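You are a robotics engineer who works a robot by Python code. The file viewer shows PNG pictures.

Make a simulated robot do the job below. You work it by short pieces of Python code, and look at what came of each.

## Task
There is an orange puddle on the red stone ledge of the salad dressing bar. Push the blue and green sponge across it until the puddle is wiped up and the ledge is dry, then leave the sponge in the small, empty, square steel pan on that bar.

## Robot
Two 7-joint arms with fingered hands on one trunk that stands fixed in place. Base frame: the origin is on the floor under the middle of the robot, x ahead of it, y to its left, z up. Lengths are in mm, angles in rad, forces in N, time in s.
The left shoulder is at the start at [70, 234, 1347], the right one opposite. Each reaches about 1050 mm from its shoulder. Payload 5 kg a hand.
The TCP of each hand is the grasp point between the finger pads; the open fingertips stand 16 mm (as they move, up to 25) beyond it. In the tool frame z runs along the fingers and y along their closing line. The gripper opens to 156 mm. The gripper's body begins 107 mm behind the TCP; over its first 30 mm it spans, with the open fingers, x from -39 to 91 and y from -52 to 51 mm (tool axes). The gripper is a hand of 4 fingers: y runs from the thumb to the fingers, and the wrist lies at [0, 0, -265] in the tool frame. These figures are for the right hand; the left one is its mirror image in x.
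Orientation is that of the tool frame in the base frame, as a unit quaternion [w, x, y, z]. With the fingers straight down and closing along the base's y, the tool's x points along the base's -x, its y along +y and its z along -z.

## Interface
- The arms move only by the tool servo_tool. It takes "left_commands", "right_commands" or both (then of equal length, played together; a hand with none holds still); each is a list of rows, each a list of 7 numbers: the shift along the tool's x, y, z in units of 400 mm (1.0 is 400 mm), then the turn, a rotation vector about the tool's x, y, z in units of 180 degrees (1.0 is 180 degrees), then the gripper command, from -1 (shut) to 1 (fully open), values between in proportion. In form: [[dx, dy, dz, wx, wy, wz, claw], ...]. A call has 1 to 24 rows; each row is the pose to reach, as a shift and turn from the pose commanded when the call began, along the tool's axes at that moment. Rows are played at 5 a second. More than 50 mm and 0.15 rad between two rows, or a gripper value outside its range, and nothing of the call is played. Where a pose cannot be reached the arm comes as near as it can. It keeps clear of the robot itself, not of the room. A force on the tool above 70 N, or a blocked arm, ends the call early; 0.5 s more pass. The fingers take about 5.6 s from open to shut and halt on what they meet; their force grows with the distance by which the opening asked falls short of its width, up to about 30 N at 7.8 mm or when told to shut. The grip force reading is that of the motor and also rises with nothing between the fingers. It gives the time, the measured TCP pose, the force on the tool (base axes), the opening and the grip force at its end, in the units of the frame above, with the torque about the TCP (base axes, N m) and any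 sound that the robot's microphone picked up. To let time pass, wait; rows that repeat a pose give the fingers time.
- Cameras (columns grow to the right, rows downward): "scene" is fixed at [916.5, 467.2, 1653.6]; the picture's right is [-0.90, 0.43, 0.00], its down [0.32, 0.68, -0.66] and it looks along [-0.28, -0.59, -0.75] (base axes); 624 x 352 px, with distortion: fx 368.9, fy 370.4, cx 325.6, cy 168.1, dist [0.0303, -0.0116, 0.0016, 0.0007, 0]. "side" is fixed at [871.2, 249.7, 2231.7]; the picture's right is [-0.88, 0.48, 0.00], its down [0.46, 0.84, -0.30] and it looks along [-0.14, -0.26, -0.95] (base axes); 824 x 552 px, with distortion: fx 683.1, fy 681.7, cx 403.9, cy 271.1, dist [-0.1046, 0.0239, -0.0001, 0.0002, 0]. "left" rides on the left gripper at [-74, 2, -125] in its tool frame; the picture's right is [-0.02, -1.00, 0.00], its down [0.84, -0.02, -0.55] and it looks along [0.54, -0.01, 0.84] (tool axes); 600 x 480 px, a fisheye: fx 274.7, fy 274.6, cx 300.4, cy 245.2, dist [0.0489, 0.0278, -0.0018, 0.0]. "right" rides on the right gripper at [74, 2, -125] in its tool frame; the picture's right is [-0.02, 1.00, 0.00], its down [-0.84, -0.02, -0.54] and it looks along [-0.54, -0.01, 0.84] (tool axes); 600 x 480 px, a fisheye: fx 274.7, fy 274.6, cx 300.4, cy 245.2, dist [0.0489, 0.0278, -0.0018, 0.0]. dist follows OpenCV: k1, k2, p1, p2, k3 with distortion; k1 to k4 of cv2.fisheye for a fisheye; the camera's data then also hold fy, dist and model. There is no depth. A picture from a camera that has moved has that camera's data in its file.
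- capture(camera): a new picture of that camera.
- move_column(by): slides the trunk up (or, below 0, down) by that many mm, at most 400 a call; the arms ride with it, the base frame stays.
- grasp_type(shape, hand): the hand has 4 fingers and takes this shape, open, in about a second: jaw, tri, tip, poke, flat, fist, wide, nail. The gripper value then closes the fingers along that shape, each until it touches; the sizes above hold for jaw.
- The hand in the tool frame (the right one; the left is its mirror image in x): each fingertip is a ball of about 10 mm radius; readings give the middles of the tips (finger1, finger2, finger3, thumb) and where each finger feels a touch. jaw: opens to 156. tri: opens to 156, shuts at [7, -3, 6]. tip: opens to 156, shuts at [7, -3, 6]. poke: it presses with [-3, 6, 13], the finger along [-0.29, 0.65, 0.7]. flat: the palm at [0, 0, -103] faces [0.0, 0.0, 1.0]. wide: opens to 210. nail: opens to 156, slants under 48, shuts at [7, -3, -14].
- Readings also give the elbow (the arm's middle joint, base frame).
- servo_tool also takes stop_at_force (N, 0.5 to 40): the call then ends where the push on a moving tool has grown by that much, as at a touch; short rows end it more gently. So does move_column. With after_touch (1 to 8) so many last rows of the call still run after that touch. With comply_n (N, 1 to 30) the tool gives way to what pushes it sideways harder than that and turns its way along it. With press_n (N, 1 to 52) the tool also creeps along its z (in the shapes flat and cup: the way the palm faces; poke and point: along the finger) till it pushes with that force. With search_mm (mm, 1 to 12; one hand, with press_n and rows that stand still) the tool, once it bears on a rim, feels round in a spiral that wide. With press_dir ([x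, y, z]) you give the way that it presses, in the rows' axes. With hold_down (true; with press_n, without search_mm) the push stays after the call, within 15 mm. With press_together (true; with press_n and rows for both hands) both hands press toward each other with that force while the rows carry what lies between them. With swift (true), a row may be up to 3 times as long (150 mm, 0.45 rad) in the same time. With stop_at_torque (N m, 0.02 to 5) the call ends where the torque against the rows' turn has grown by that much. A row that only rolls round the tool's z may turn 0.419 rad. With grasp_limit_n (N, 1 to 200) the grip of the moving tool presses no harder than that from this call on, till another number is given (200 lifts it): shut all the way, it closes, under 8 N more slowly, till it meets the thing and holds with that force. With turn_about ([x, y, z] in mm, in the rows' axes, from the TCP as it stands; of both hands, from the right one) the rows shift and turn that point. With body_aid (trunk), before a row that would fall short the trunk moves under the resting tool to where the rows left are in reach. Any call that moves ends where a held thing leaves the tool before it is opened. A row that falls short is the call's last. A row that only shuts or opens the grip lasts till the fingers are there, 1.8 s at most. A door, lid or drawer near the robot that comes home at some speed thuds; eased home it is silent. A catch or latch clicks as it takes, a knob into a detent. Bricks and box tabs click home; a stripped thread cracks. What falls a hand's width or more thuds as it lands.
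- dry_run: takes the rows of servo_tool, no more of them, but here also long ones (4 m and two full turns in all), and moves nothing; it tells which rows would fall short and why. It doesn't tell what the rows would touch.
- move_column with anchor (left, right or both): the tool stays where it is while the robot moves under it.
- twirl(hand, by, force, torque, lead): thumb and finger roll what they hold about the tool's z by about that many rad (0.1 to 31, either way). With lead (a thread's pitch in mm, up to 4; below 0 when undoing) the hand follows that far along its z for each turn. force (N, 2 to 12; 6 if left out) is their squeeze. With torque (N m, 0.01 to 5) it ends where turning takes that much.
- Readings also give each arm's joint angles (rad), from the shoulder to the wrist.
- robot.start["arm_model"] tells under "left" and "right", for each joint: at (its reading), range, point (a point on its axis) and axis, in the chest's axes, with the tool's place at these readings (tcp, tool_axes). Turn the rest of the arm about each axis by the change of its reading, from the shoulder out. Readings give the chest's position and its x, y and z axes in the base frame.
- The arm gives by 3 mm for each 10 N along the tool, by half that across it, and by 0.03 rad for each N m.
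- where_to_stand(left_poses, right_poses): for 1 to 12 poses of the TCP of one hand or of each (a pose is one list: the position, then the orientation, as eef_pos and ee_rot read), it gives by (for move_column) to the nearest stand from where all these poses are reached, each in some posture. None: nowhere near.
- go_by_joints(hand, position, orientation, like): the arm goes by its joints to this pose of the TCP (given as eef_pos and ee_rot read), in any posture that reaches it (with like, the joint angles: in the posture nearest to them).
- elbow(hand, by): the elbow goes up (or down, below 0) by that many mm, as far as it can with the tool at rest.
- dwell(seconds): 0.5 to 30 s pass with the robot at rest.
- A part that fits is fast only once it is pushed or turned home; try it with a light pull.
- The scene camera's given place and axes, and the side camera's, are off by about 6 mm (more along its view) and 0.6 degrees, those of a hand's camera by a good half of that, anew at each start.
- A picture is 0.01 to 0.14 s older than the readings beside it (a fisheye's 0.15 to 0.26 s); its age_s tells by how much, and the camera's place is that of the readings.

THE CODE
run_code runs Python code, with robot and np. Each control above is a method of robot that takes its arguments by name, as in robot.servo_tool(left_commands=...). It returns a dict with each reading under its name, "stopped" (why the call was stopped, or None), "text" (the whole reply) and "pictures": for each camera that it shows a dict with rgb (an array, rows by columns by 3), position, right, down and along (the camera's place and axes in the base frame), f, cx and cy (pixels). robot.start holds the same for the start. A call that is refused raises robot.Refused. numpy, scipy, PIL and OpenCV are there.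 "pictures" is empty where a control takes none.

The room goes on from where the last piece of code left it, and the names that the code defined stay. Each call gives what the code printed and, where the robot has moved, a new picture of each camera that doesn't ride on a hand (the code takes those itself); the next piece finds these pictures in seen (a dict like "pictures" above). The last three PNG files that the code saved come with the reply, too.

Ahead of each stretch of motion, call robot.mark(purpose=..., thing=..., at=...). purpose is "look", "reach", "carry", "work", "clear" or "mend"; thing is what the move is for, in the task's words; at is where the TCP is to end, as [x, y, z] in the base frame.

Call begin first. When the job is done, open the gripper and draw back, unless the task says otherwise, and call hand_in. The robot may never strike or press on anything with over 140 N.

Request:
begin()

```text
The code runs in /workdir/runs/start0.
t: 0.0
left_eef_pos: [532.7, 41.0, 1252.2]
left_ee_rot: [0.001, 0.0, 1.0, 0.001]
left_force: [-0.5, 0.2, -0.5]
left_ft_torque: [-0.02, -0.02, 0.01]
left_opening: 155.9
left_finger_force: 0.2
left_shape: jaw
left_fingertips: [[-22.3, 88.0, 6.1], [22.3, 88.3, 5.7], [21.4, -88.1, 5.7], [-21.7, -88.0, 6.3]]
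left_joint angles: [1.791, 0.639, -1.459, 1.667, -1.368, 1.792, -0.51]
left_elbow: [365.6, 416.0, 1418.1]
right_eef_pos: [487.5, -486.3, 1125.6]
right_ee_rot: [0.0, 0.0, 1.0, 0.001]
right_force: [0.1, 0.6, 0.0]
right_ft_torque: [-0.03, 0.01, 0.0]
right_opening: 155.9
right_finger_force: 0.0
right_shape: jaw
right_fingertips: [[22.1, 87.0, 6.0], [-22.2, 87.1, 5.8], [-22.3, -87.1, 5.9], [21.4, -86.7, 6.3]]
right_joint angles: [0.658, 1.7, -0.632, 1.798, -1.464, 1.578, 1.721]
right_elbow: [73.6, -588.2, 1383.8]
trunk travel left (down, up): [-733.0, 207.0]
chest position: [-0.0, 0.2, 1346.3]
chest axes: [[1.0, -0.0002, -0.0001], [0.0002, 1.0, 0.0002], [0.0001, -0.0002, 1.0]]
at 0 s; pictures: scene, side
```

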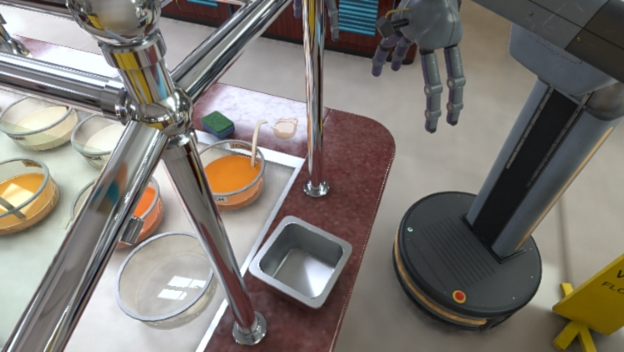

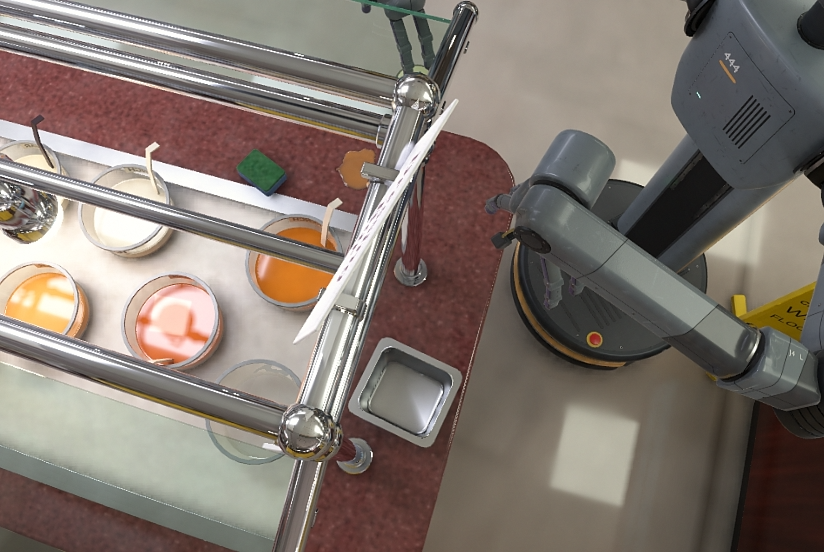

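```python
from PIL import Image
import cv2, json
print({k:(v if k not in('pictures','text') else None) for k,v in robot.start.items()})
P={}
for c in ['scene','side','left','right']:
    r=robot.capture(camera=c)
    P[c]=r['pictures'][c]
    print(c,{k:v for k,v in P[c].items() if k!='rgb'})
    Image.fromarray(P[c]['rgb']).save(f'{c}0.png')
def up(p,box,s,name):
    im=Image.fromarray(p['rgb']).crop(box); im=im.resize((int(im.width*s),int(im.height*s)),Image.BICUBIC); im.save(name)
up(P['scene'],(0,0,624,352),2.5,'a.png')
up(P['left'],(0,0,600,480),2,'b.png')
up(P['right'],(0,0,600,480),2,'c.png')
```

```text
{'stopped': None, 'text': None, 't': 0.0, 'left_eef_pos': [532.7, 41.0, 1252.2], 'left_ee_rot': [0.001, 0.0, 1.0, 0.001], 'left_force': [-0.5, 0.2, -0.5], 'left_ft_torque': [-0.02, -0.02, 0.01], 'left_opening': 155.9, 'left_finger_force': 0.2, 'left_shape': 'jaw', 'left_fingertips': [[-22.3, 88.0, 6.1], [22.3, 88.3, 5.7], [21.4, -88.1, 5.7], [-21.7, -88.0, 6.3]], 'left_joint angles': [1.791, 0.639, -1.459, 1.667, -1.368, 1.792, -0.51], 'left_elbow': [365.6, 416.0, 1418.1], 'right_eef_pos': [487.5, -486.3, 1125.6], 'right_ee_rot': [0.0, 0.0, 1.0, 0.001], 'right_force': [0.1, 0.6, 0.0], 'right_ft_torque': [-0.03, 0.01, 0.0], 'right_opening': 155.9, 'right_finger_force': 0.0, 'right_shape': 'jaw', 'right_fingertips': [[22.1, 87.0, 6.0], [-22.2, 87.1, 5.8], [-22.3, -87.1, 5.9], [21.4, -86.7, 6.3]], 'right_joint angles': [0.658, 1.7, -0.632, 1.798, -1.464, 1.578, 1.721], 'right_elbow': [73.6, -588.2, 1383.8], 'trunk travel left (down, up)': [-733.0, 207.0], 'chest position': [-0.0, 0.2, 1346.3], 'chest axes': [[1.0, -0.0002, -0.0001], [0.0002, 1.0, 0.0002], [0.0001, -0.0002, 1.0]], 'pictures': None, 'arm_model': {'left': {'at': [1.79141, 0.63914, -1.45857, 1.66714, -1.36781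, 1.79298, -0.51033], 'range': [[-1.15192, 2.96706], [-0.40143, 2.56563], [-2.56563, 2.56563], [0.03491, 2.51327], [-2.86234, 2.86234], [-2.00713, 2.00713], [-3.00197, 3.00197]], 'point': [[69.8, 157.2, 0.1], [69.8, 233.8, 0.1], [152.4, 296.7, 18.6], [363.2, 417.3, 69.6], [454.9, 319.1, 106.0], [532.4, 41.4, 169.5], [532.5, 41.4, 114.5]], 'axis': [[0.0, -1.0, 0.0002], [-0.2189, 0.0002, 0.9757], [-0.7831, -0.5965, -0.1756], [0.2827, -0.0901, -0.955], [-0.4759, 0.8512, -0.2212], [0.8727, 0.4883, 0.0013], [-0.0015, 0.0001, 1.0]], 'slides': [False, False, False, False, False, False, False], 'tcp': [532.8, 41.4, -95.1], 'tool_axes': [[-1.0, 0.0002, -0.0015], [0.0002, 1.0, -0.0001], [0.0015, -0.0001, -1.0]]}, 'right': {'at': [0.65799, 1.6996, -0.63146, 1.79821, -1.46451, 1.5776, 1.72142], 'range': [[-1.15192, 2.96706], [-0.40143, 2.56563], [-2.56563, 2.56563], [0.03491, 2.51327], [-2.86234, 2.86234], [-2.00713, 2.00713], [-3.00197, 3.00197]], 'point': [[69.8, -156.8, 0.1], [69.8, -233.4, 0.1], [61.5, -337.9, 10.9], [74.9, -584.3, 36.9], [213.5, -596.4, 41.3], [487.5, -486.3, 43.3], [487.5, -486.3, -11.7]], 'axis': [[0.0, -1.0, 0.0002], [-0.7911, -0.0001, -0.6117], [-0.0785, -0.9917, 0.1018], [-0.0226, 0.1038, 0.9943], [0.9887, 0.1497, 0.0069], [-0.1497, 0.9887, 0.0], [0.0001, 0.0, -1.0]], 'slides': [False, False, False, False, False, False, False], 'tcp': [487.5, -486.3, -221.3], 'tool_axes': [[-1.0, 0.0004, -0.0001], [0.0004, 1.0, 0.0], [0.0001, 0.0, -1.0]]}}}
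scene {'position': array([ 916.5,  467.2, 1653.6]), 'right': array([-0.9035,  0.4286,  0.    ]), 'down': array([ 0.3232,  0.6814, -0.6567]), 'along': array([-0.2814, -0.5933, -0.7542]), 'f': 368.9, 'cx': 325.6, 'cy': 168.1, 'fy': 370.4, 'dist': array([ 0.0303, -0.0116,  0.0016,  0.0007,  0.    ]), 'model': 'radial', 'age_s': 0.049}
side {'position': array([ 871.2,  249.7, 2231.7]), 'right': array([-0.8759,  0.4826,  0.    ]), 'down': array([ 0.4609,  0.8365, -0.2965]), 'along': array([-0.1431, -0.2597, -0.955 ]), 'f': 683.1, 'cx': 403.9, 'cy': 271.1, 'fy': 681.7, 'dist': array([-1.046e-01,  2.390e-02, -1.000e-04,  2.000e-04,  0.000e+00]), 'model': 'radial', 'age_s': 0.058}
left {'position': array([ 607.6,   41.7, 1377.1]), 'right': array([ 2.410e-02, -9.997e-01, -6.000e-04]), 'down': array([-0.8394, -0.0205,  0.5431]), 'along': array([-0.543 , -0.0126, -0.8396]), 'f': 274.7, 'cx': 300.4, 'cy': 245.2, 'fy': 274.6, 'dist': array([ 0.0489,  0.0278, -0.0018,  0.    ]), 'model': 'fisheye', 'age_s': 0.206}
right {'position': array([ 413.8, -486.2, 1250.5]), 'right': array([ 2.510e-02,  9.997e-01, -2.000e-04]), 'down': array([ 0.8383, -0.0209,  0.5448]), 'along': array([ 0.5446, -0.0138, -0.8386]), 'f': 274.7, 'cx': 300.4, 'cy': 245.2, 'fy': 274.6, 'dist': array([ 0.0489,  0.0278, -0.0018,  0.    ]), 'model': 'fisheye', 'age_s': 0.196}
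at 0 s; pictures: a.png, b.png, c.png
```

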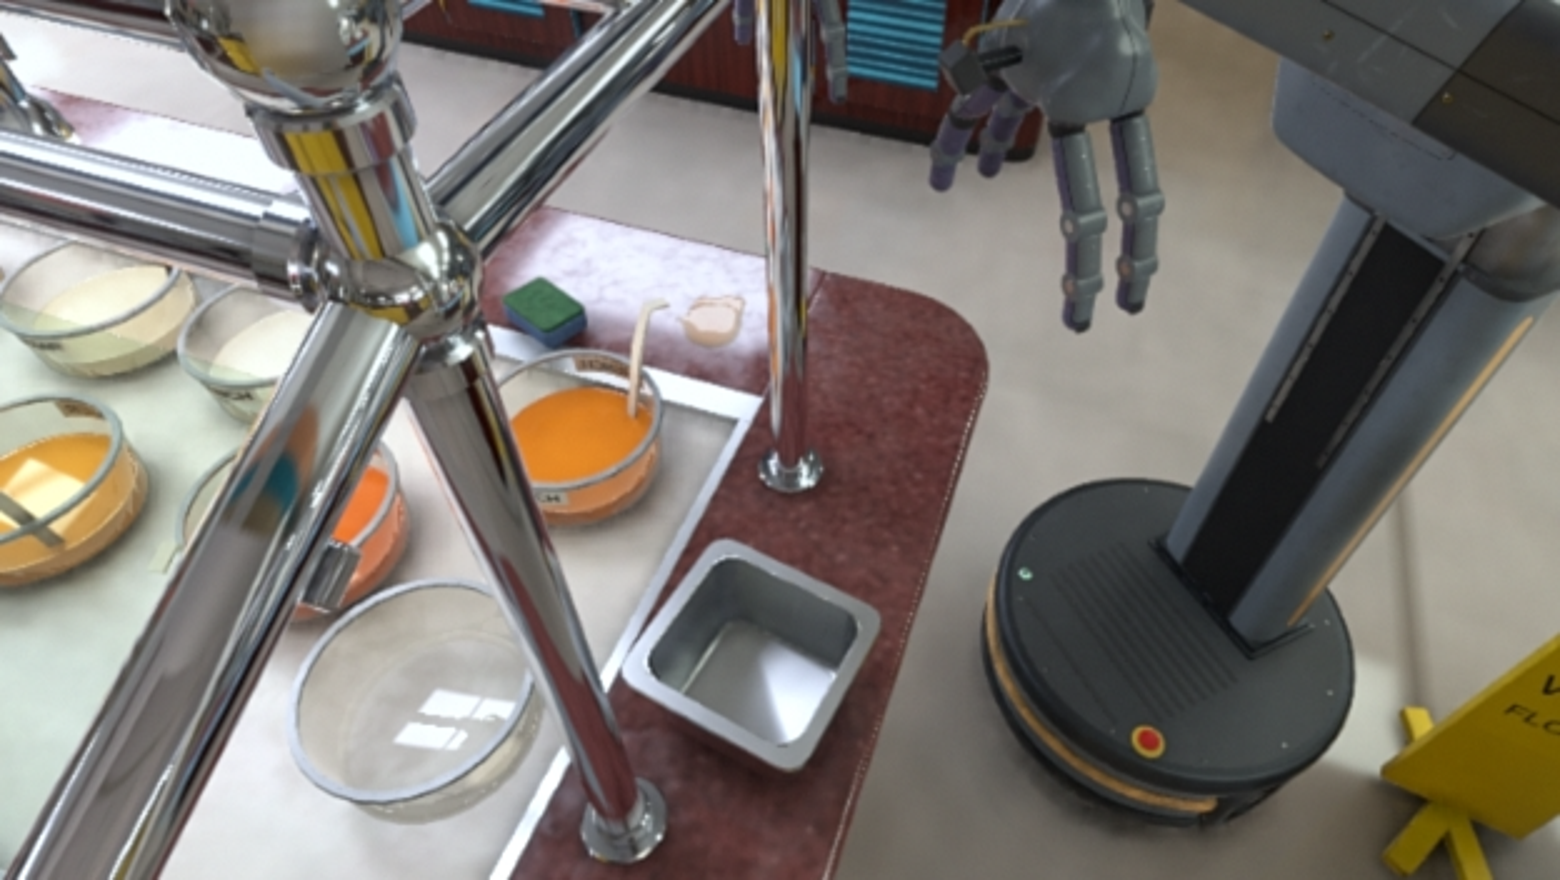

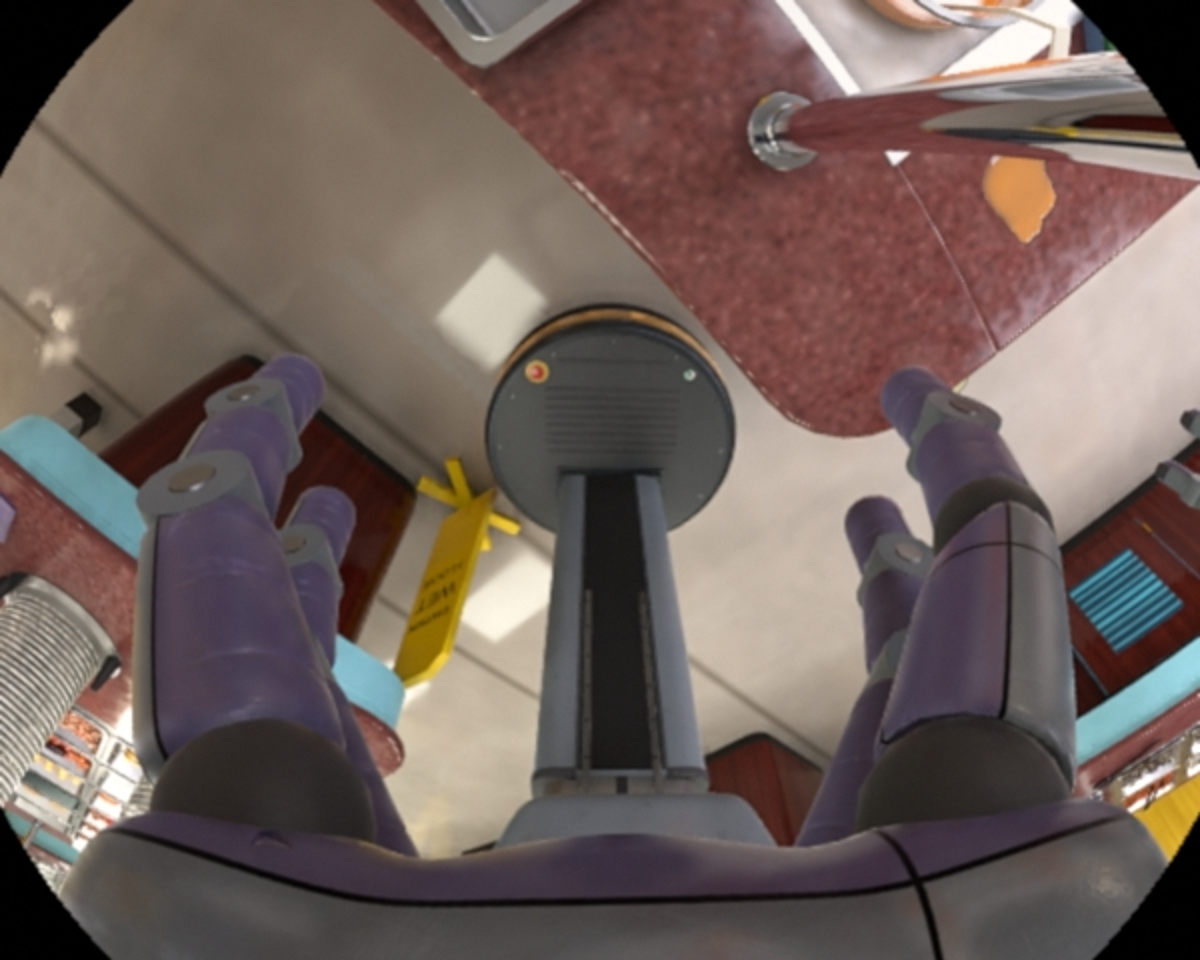

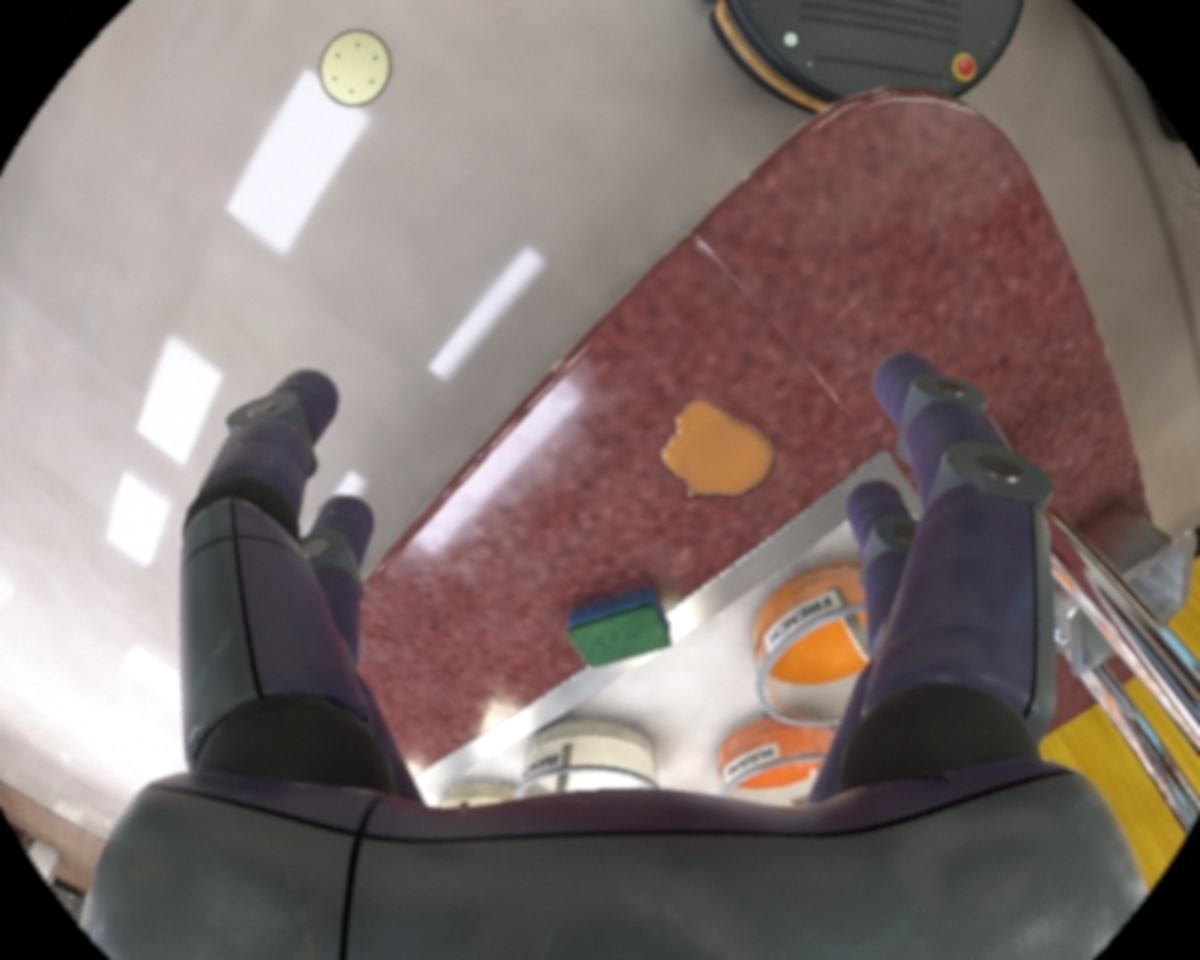

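```python
up(P['side'],(0,0,824,552),2,'a.png')
up(P['side'],(220,120,420,260),7,'b.png')
up(P['scene'],(180,90,340,210),8,'c.png')
```

```text
at 0 s; pictures: a.png, b.png, c.png
```

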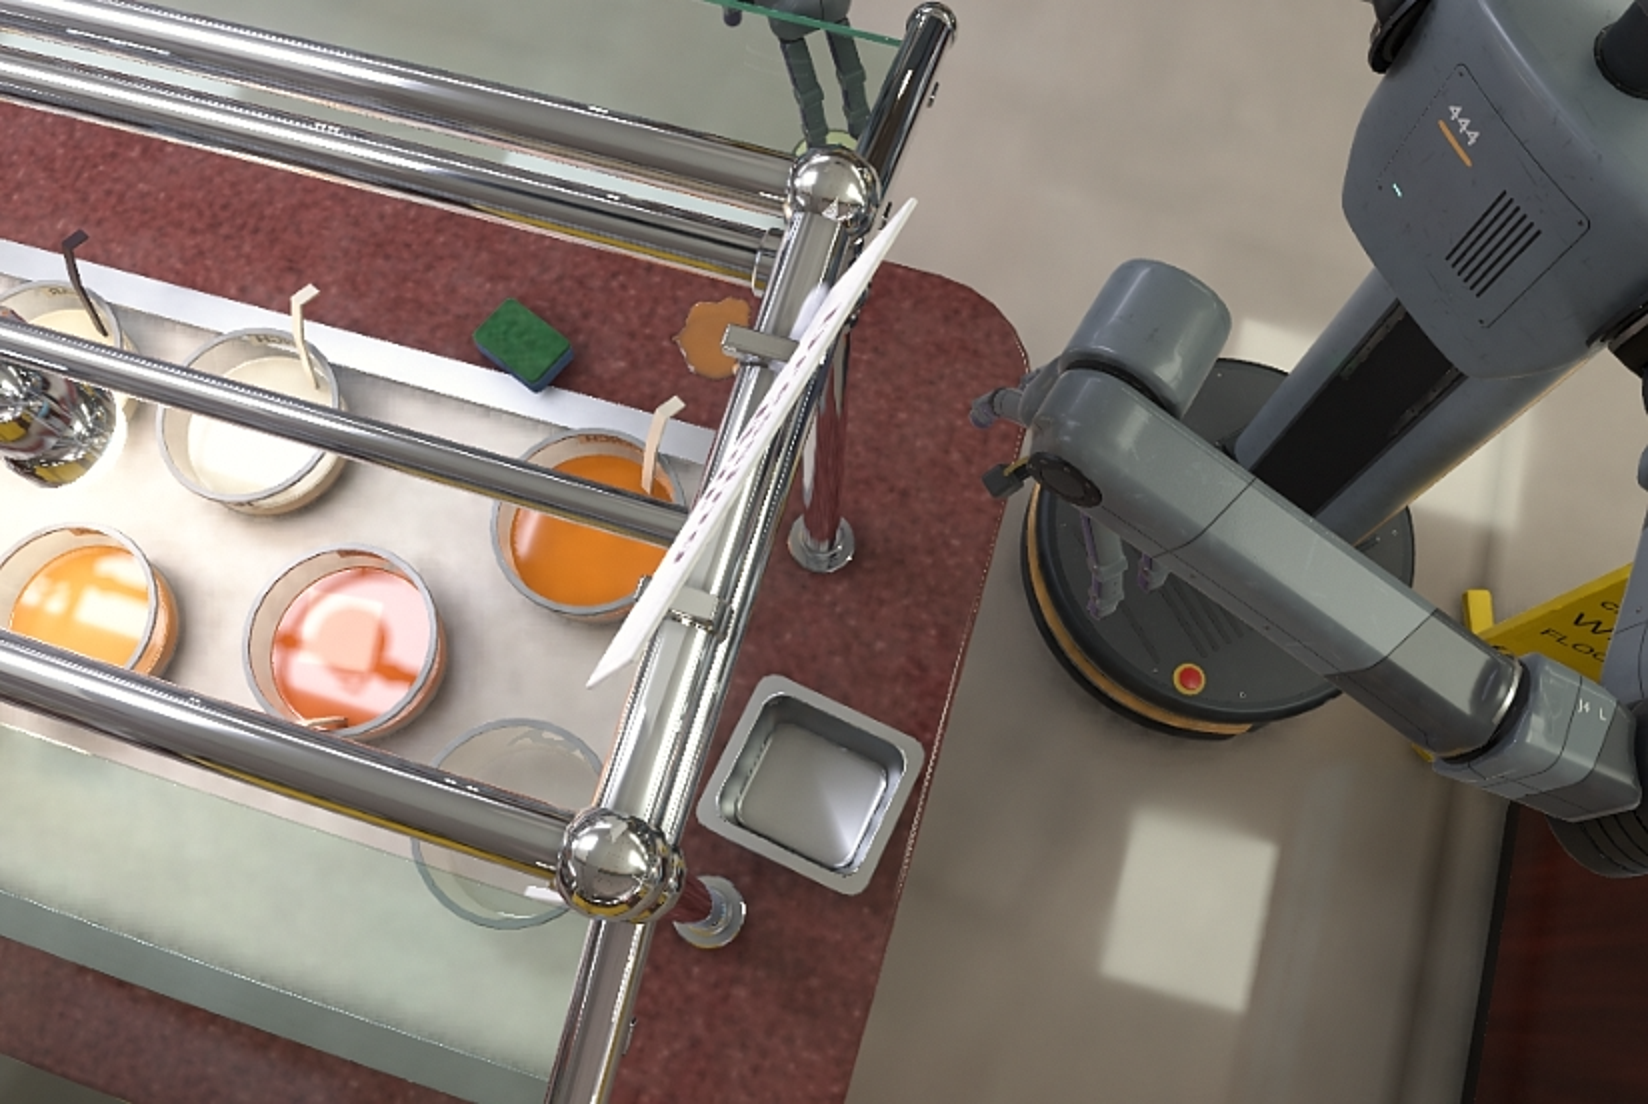

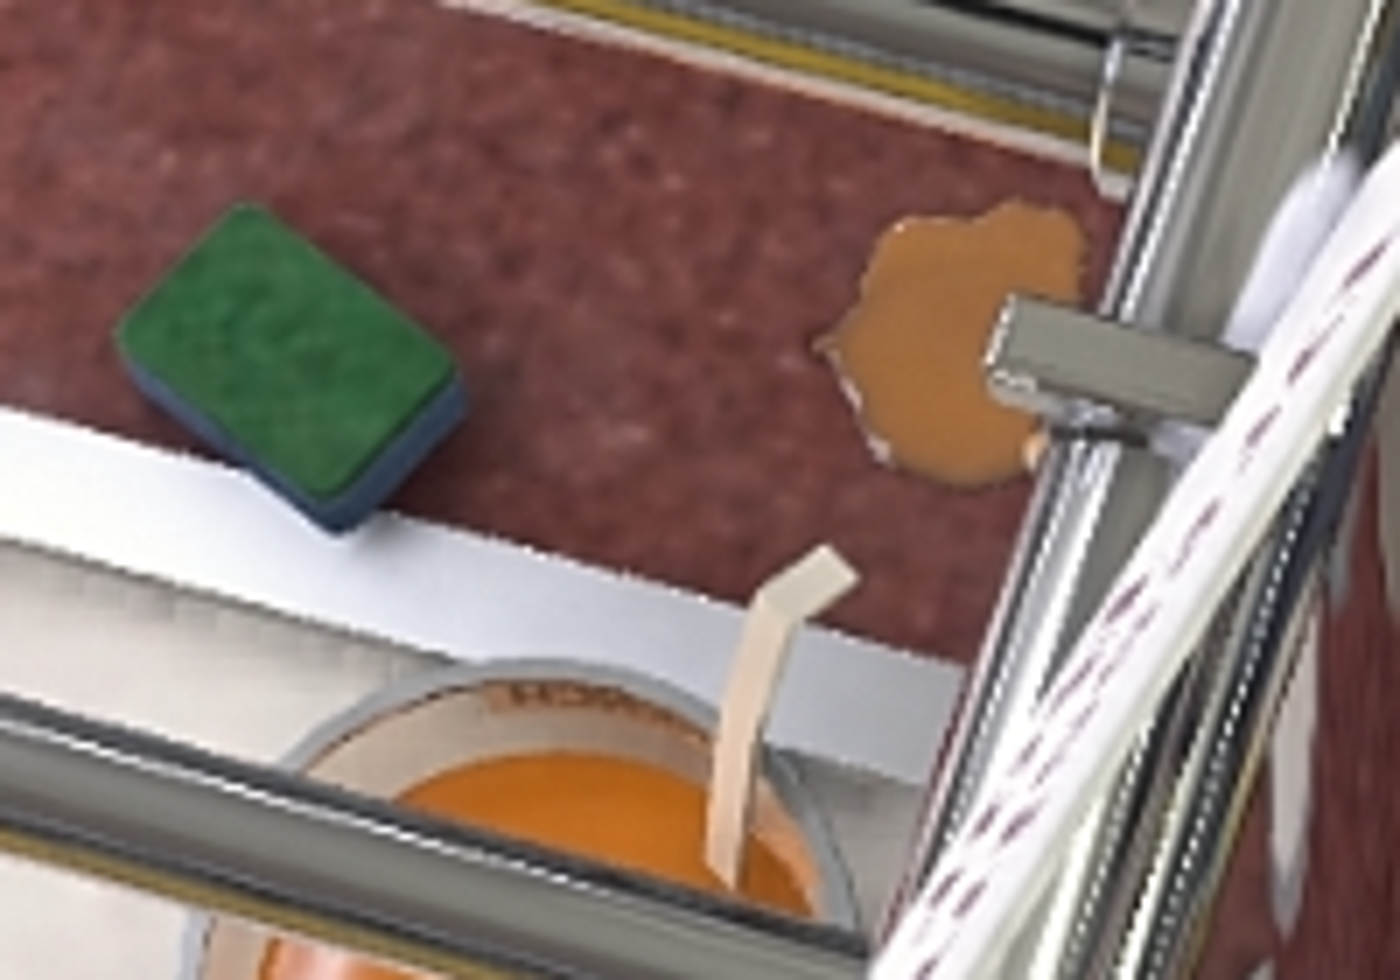

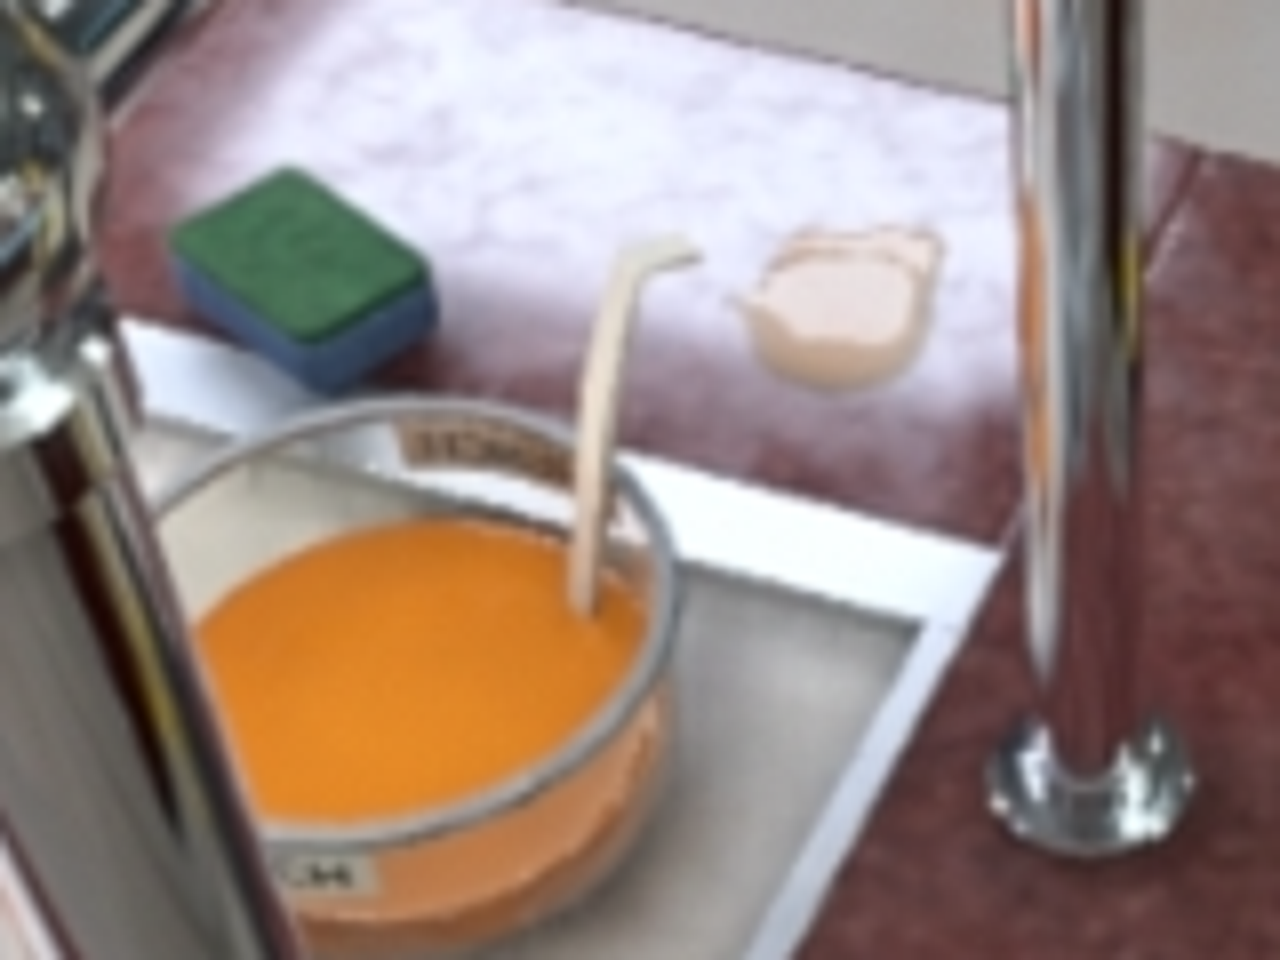

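```python
from scipy.spatial.transform import Rotation as Rot
def KD(p): return np.array([[p['f'],0,p['cx']],[0,p['fy'],p['cy']],[0,0,1.]]), np.array(p['dist'],float)
def Rc(p): return np.stack([p['right'],p['down'],p['along']],1).astype(float)
def ray(p,uv):
    K,D=KD(p); a=np.array(uv,float).reshape(1,1,2)
    n=(cv2.fisheye.undistortPoints(a,K,D) if p['model']=='fisheye' else cv2.undistortPoints(a,K,D)).ravel()
    d=Rc(p)@np.array([n[0],n[1],1]); return np.array(p['position'],float), d/np.linalg.norm(d)
def proj(p,X):
    K,D=KD(p); X=np.array(X,float).reshape(-1,3); c=(X-p['position'])@Rc(p)
    if p['model']=='fisheye':
        r=np.hypot(c[:,0],c[:,1]); th=np.arctan2(r,c[:,2]); td=th*(1+D[0]*th**2+D[1]*th**4+D[2]*th**6+D[3]*th**8)
        return np.stack([K[0,0]*td*c[:,0]/r+K[0,2],K[1,1]*td*c[:,1]/r+K[1,2]],1)
    return cv2.projectPoints(c.reshape(-1,1,3),np.zeros(3),np.zeros(3),K,D)[0].reshape(-1,2)
def tri(obs):
    A=np.zeros((3,3));b=np.zeros(3);rs=[ray(p,uv) for p,uv in obs]
    for o,d in rs:
        M=np.eye(3)-np.outer(d,d);A+=M;b+=M@o
    X=np.linalg.solve(A,b)
    return X.round(1),[round(float(np.linalg.norm(np.cross(X-o,d))),1) for o,d in rs]
def onz(p,uv,z):
    o,d=ray(p,uv); return o+d*(z-o[2])/d[2]
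def uz(u,v,box,s): return ((u+.5)/s-.5+box[0],(v+.5)/s-.5+box[1])
up(P['right'],(260,180,460,360),6,'a.png')
up(P['left'],(360,0,600,200),6,'b.png')
up(P['side'],(340,0,500,160),7,'c.png')
```

```text
at 0 s; pictures: a.png, b.png, c.png
```

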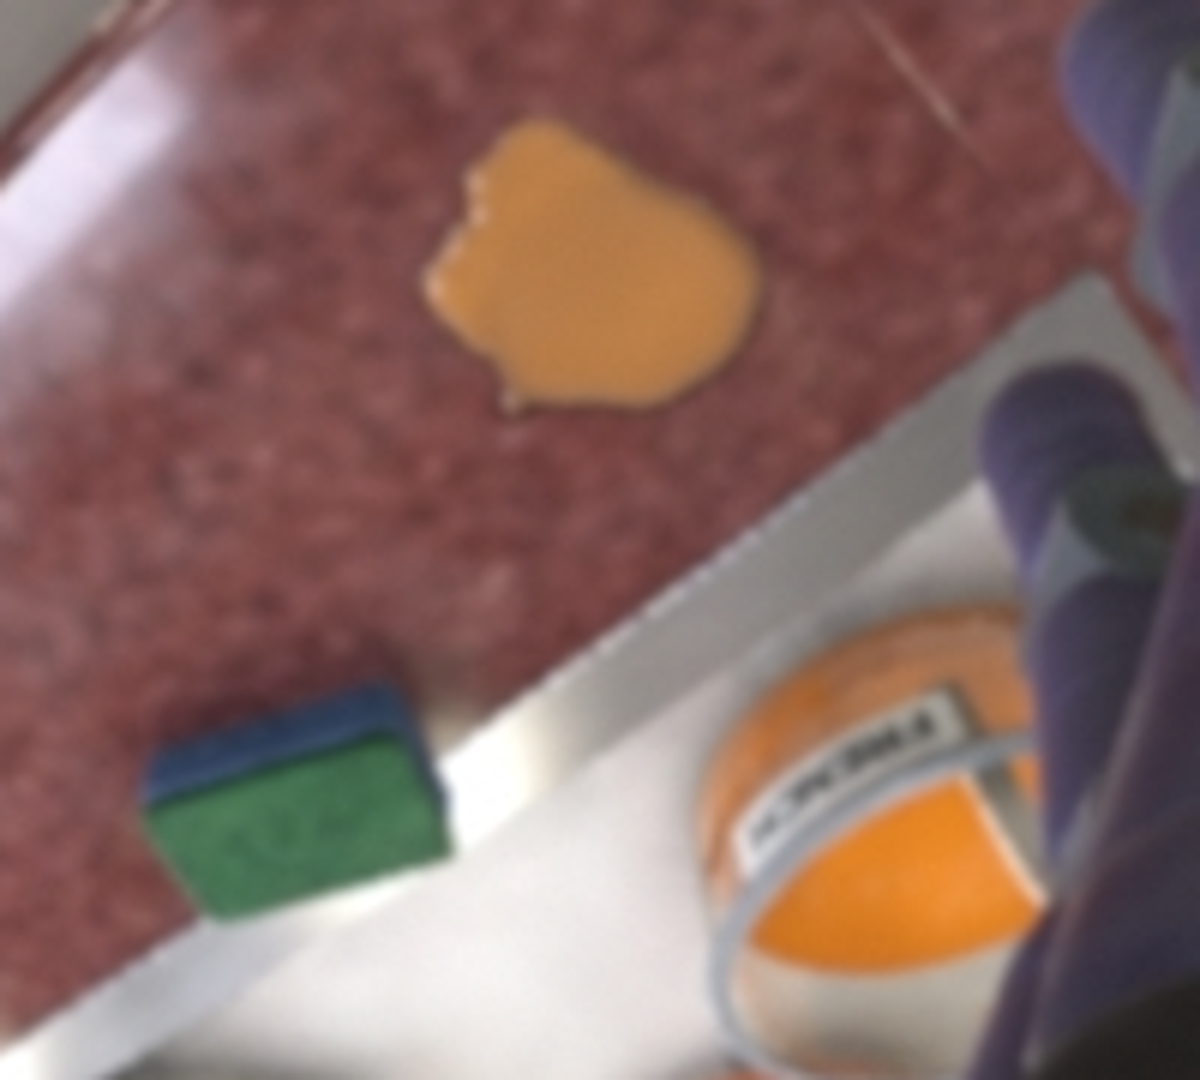

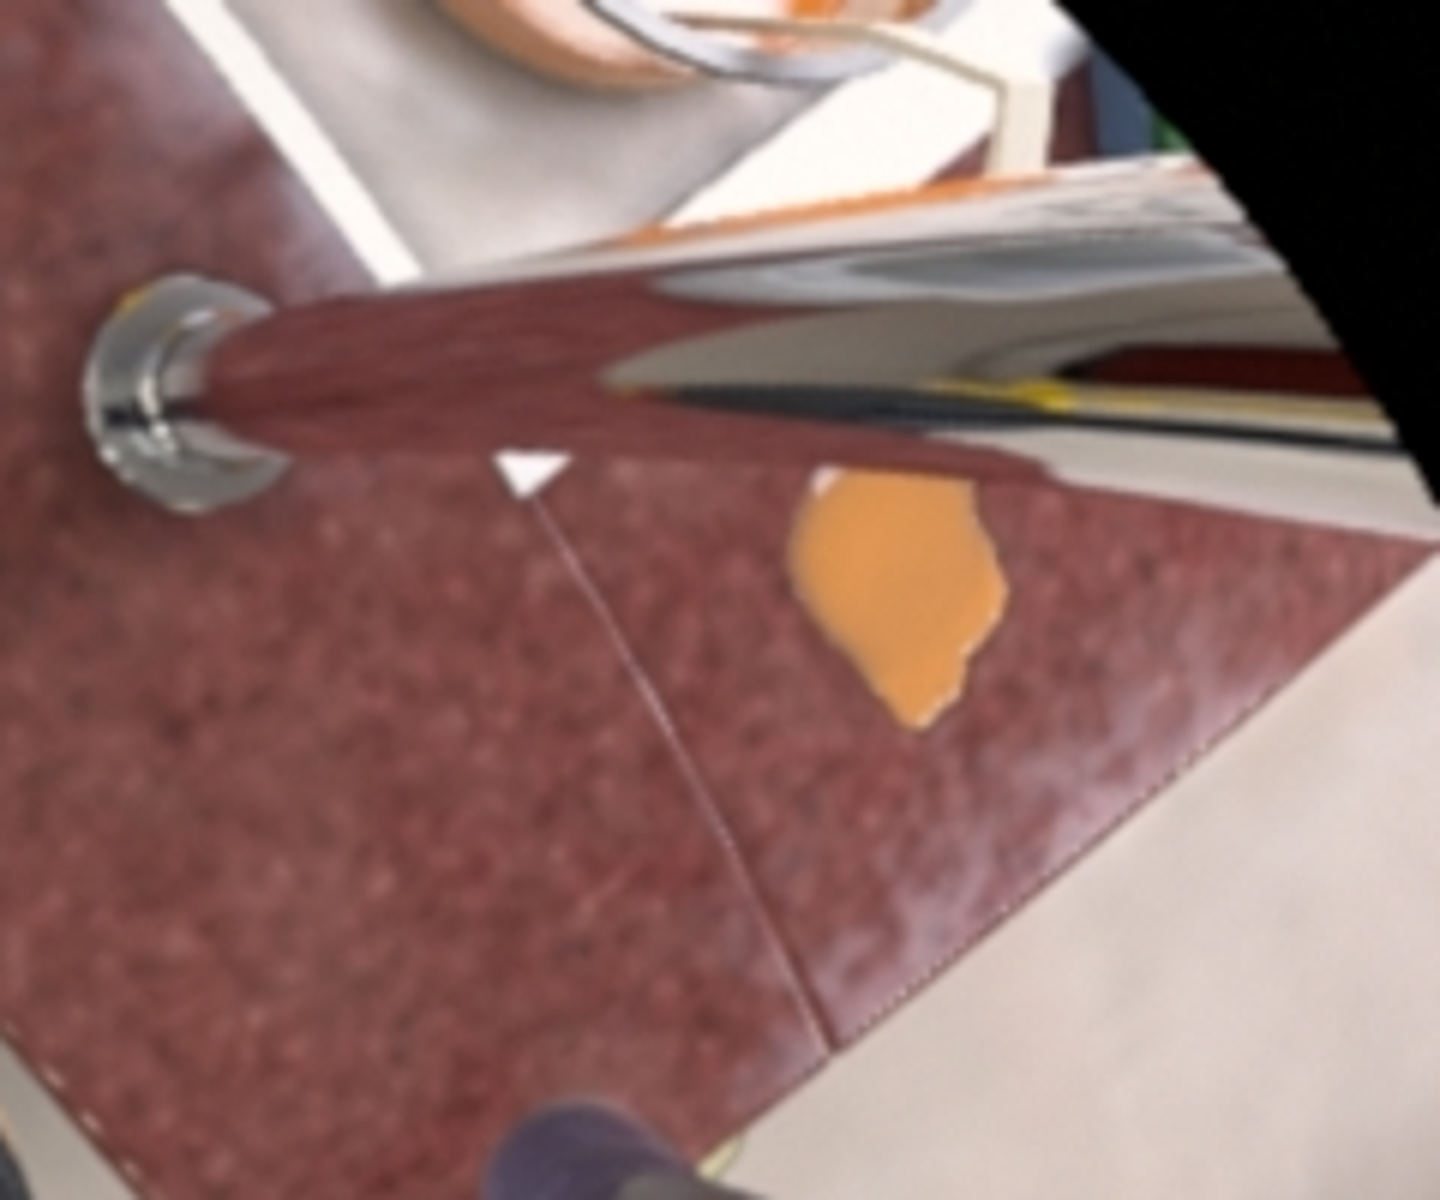

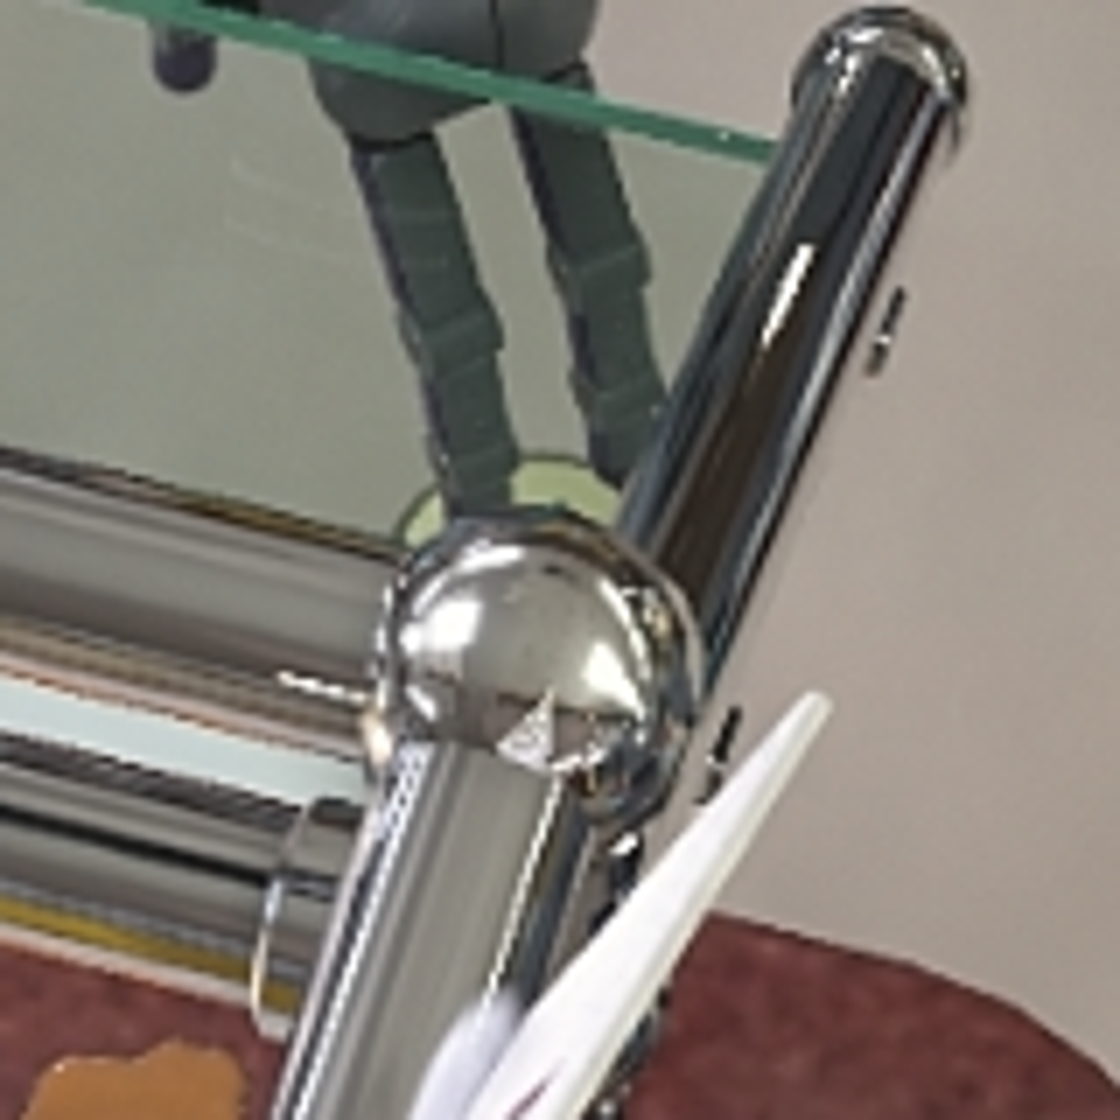

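```python
sc,sd,L,Rr=P['scene'],P['side'],P['left'],P['right']
zs=lambda u,v:uz(u,v,(220,120),7); zc=lambda u,v:uz(u,v,(180,90),8); zr=lambda u,v:uz(u,v,(260,180),6); zl=lambda u,v:uz(u,v,(360,0),6)
fs=lambda u,v:uz(u,v,(0,0),2); fc=lambda u,v:uz(u,v,(0,0),2.5)
print('spike',tri([(sd,zs(815,345)),(sc,zc(728,298)),(Rr,zr(510,405))]))
print('rim corner',tri([(sc,zc(1003,553)),(Rr,zr(1097,268)),(L,zl(521,498))]))
print('seam edge',tri([(sc,zc(1203,148)),(Rr,fs(695,236)),(L,zl(835,1052))]))
print('post1',tri([(sc,zc(1090,780)),(sd,fs(822,543)),(L,zl(195,395))]))
print('post2',tri([(sc,fc(625,820)),(sd,fs(710,911))]))
sp=[[(sd,zs(245,195)),(sc,zc(290,160)),(Rr,zr(140,812))],
[(sd,zs(462,360)),(sc,zc(432,268)),(Rr,zr(395,730))],
[(sd,zs(322,502)),(sc,zc(308,345)),(Rr,zr(455,858))],
[(sd,zs(108,335)),(sc,zc(162,238)),(Rr,zr(215,928))]]
for s in sp: print('sponge',tri(s),tri(s[:2]),tri([s[0],s[2]]),tri(s[1:]))
print('ladle tip',tri([(sd,zs(843,560)),(sc,zc(692,247))]))
print('ladle bend',tri([(sd,zs(778,610)),(sc,zc(630,265)),(L,zl(1028,85))]))
for a,b in [((770,672),(722,535)),((928,742),(885,612)),((860,898),(795,776)),((693,818),(618,672))]:
    print('pan',tri([(sd,fs(*a)),(sc,fc(*b))]))
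print('pan c',tri([(sd,fs(925,745)),(sc,fc(880,615)),(L,fs(481,67))]))
```

```text
spike (array([ 688.4, -413.8,  836.5]), [8.8, 8.7, 1.1])
rim corner (array([ 644.4, -235.1,  838.8]), [7.7, 4.7, 5.6])
seam edge (array([ 468.4, -422.4,  831.6]), [9.9, 6.4, 6.3])
post1 (array([ 656.4, -127.1,  829.2]), [8.3, 8.5, 0.6])
post2 (array([941.2, 159.4, 835.6]), [8.0, 8.0])
sponge (array([ 829.3, -533.5,  869. ]), [10.1, 9.9, 1.3]) (array([ 828.7, -541.6,  860.4]), [9.7, 9.7]) (array([ 819.7, -530.9,  877.8]), [0.2, 0.2]) (array([ 837.6, -534.3,  864.3]), [2.4, 2.4])
sponge (array([ 794.2, -448.2,  866.8]), [10.9, 10.7, 1.2]) (array([ 793.2, -456.5,  856.9]), [10.5, 10.5]) (array([ 784.6, -446.9,  875.8]), [1.3, 1.3]) (array([ 802.8, -448. ,  862.2]), [3.0, 3.0])
sponge (array([ 852.4, -424.1,  870.2]), [9.4, 8.4, 2.0]) (array([ 851.3, -432.3,  858.7]), [8.4, 8.4]) (array([ 844.2, -423.9,  878.3]), [2.1, 2.1]) (array([ 860.1, -423.7,  866.6]), [0.4, 0.4])
sponge (array([ 888.1, -509. ,  870.5]), [10.1, 9.2, 1.8]) (array([ 887.5, -518.4,  858.7]), [9.2, 9.2]) (array([ 878.6, -507.5,  879.5]), [1.2, 1.2]) (array([ 896.7, -509.5,  866.2]), [0.3, 0.3])
ladle tip (array([ 731. , -283.1,  982.5]), [8.0, 8.0])
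ladle bend (array([ 756. , -273. ,  997.2]), [8.5, 8.2, 4.7])
pan (array([779.5,  -7.7, 933.9]), [7.1, 7.1])
pan (array([676.9, 123. , 921. ]), [6.4, 6.4])
pan (array([808.3, 220.3, 924.8]), [7.6, 7.6])
pan (array([908.8,  82.3, 936.6]), [6.1, 6.1])
pan c (array([685. , 128.8, 935.4]), [7.8, 7.6, 2.1])
at 0 s; pictures: none, as the robot has not moved
```

```python
S0=robot.start
def Rq(q): return Rot.from_quat([q[1],q[2],q[3],q[0]]).as_matrix()
def tips(r,h): return np.array(r[h+'_eef_pos'])+np.array(r[h+'_fingertips'])@Rq(r[h+'_ee_rot']).T
from PIL import ImageDraw
def crop(p,box,s,pts=None,lines=None):
    im=Image.fromarray(p['rgb']).crop(box); im=im.resize((int(im.width*s),int(im.height*s)),Image.BICUBIC); d=ImageDraw.Draw(im)
    f=lambda X:[((u-box[0]+.5)*s-.5,(v-box[1]+.5)*s-.5) for u,v in proj(p,X)]
    if pts is not None:
        for x,y in f(pts): d.ellipse([x-3,y-3,x+3,y+3],outline='yellow')
    for l in (lines or []): d.line(f(l),fill='cyan')
    return im
T=np.vstack([tips(S0,'left'),tips(S0,'right')]);print(T)
crop(sc,(280,0,480,150),7,T).save('a.png')
crop(sd,(470,170,650,370),6,T).save('b.png')
im=Image.new('RGB',(1600,1120));im.paste(crop(L,(100,150,500,290),4,T[:4]),(0,0));im.paste(crop(Rr,(100,150,500,290),4,T[4:]),(0,560));im.save('c.png')
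```

```text
[[ 555.01197938  129.01197938 1246.32062396]
 [ 510.41126798  129.31126798 1246.63202254]
 [ 511.31161898  -47.08838102 1246.28102324]
 [ 554.41273257  -46.98726743 1245.76742547]
 [ 465.4        -399.28817401 1119.77401183]
 [ 509.7        -399.18857421 1119.97421143]
 [ 509.8        -573.38802581 1119.52581197]
 [ 466.1        -572.98722661 1119.12661277]]
at 0 s; pictures: a.png, b.png, c.png
```

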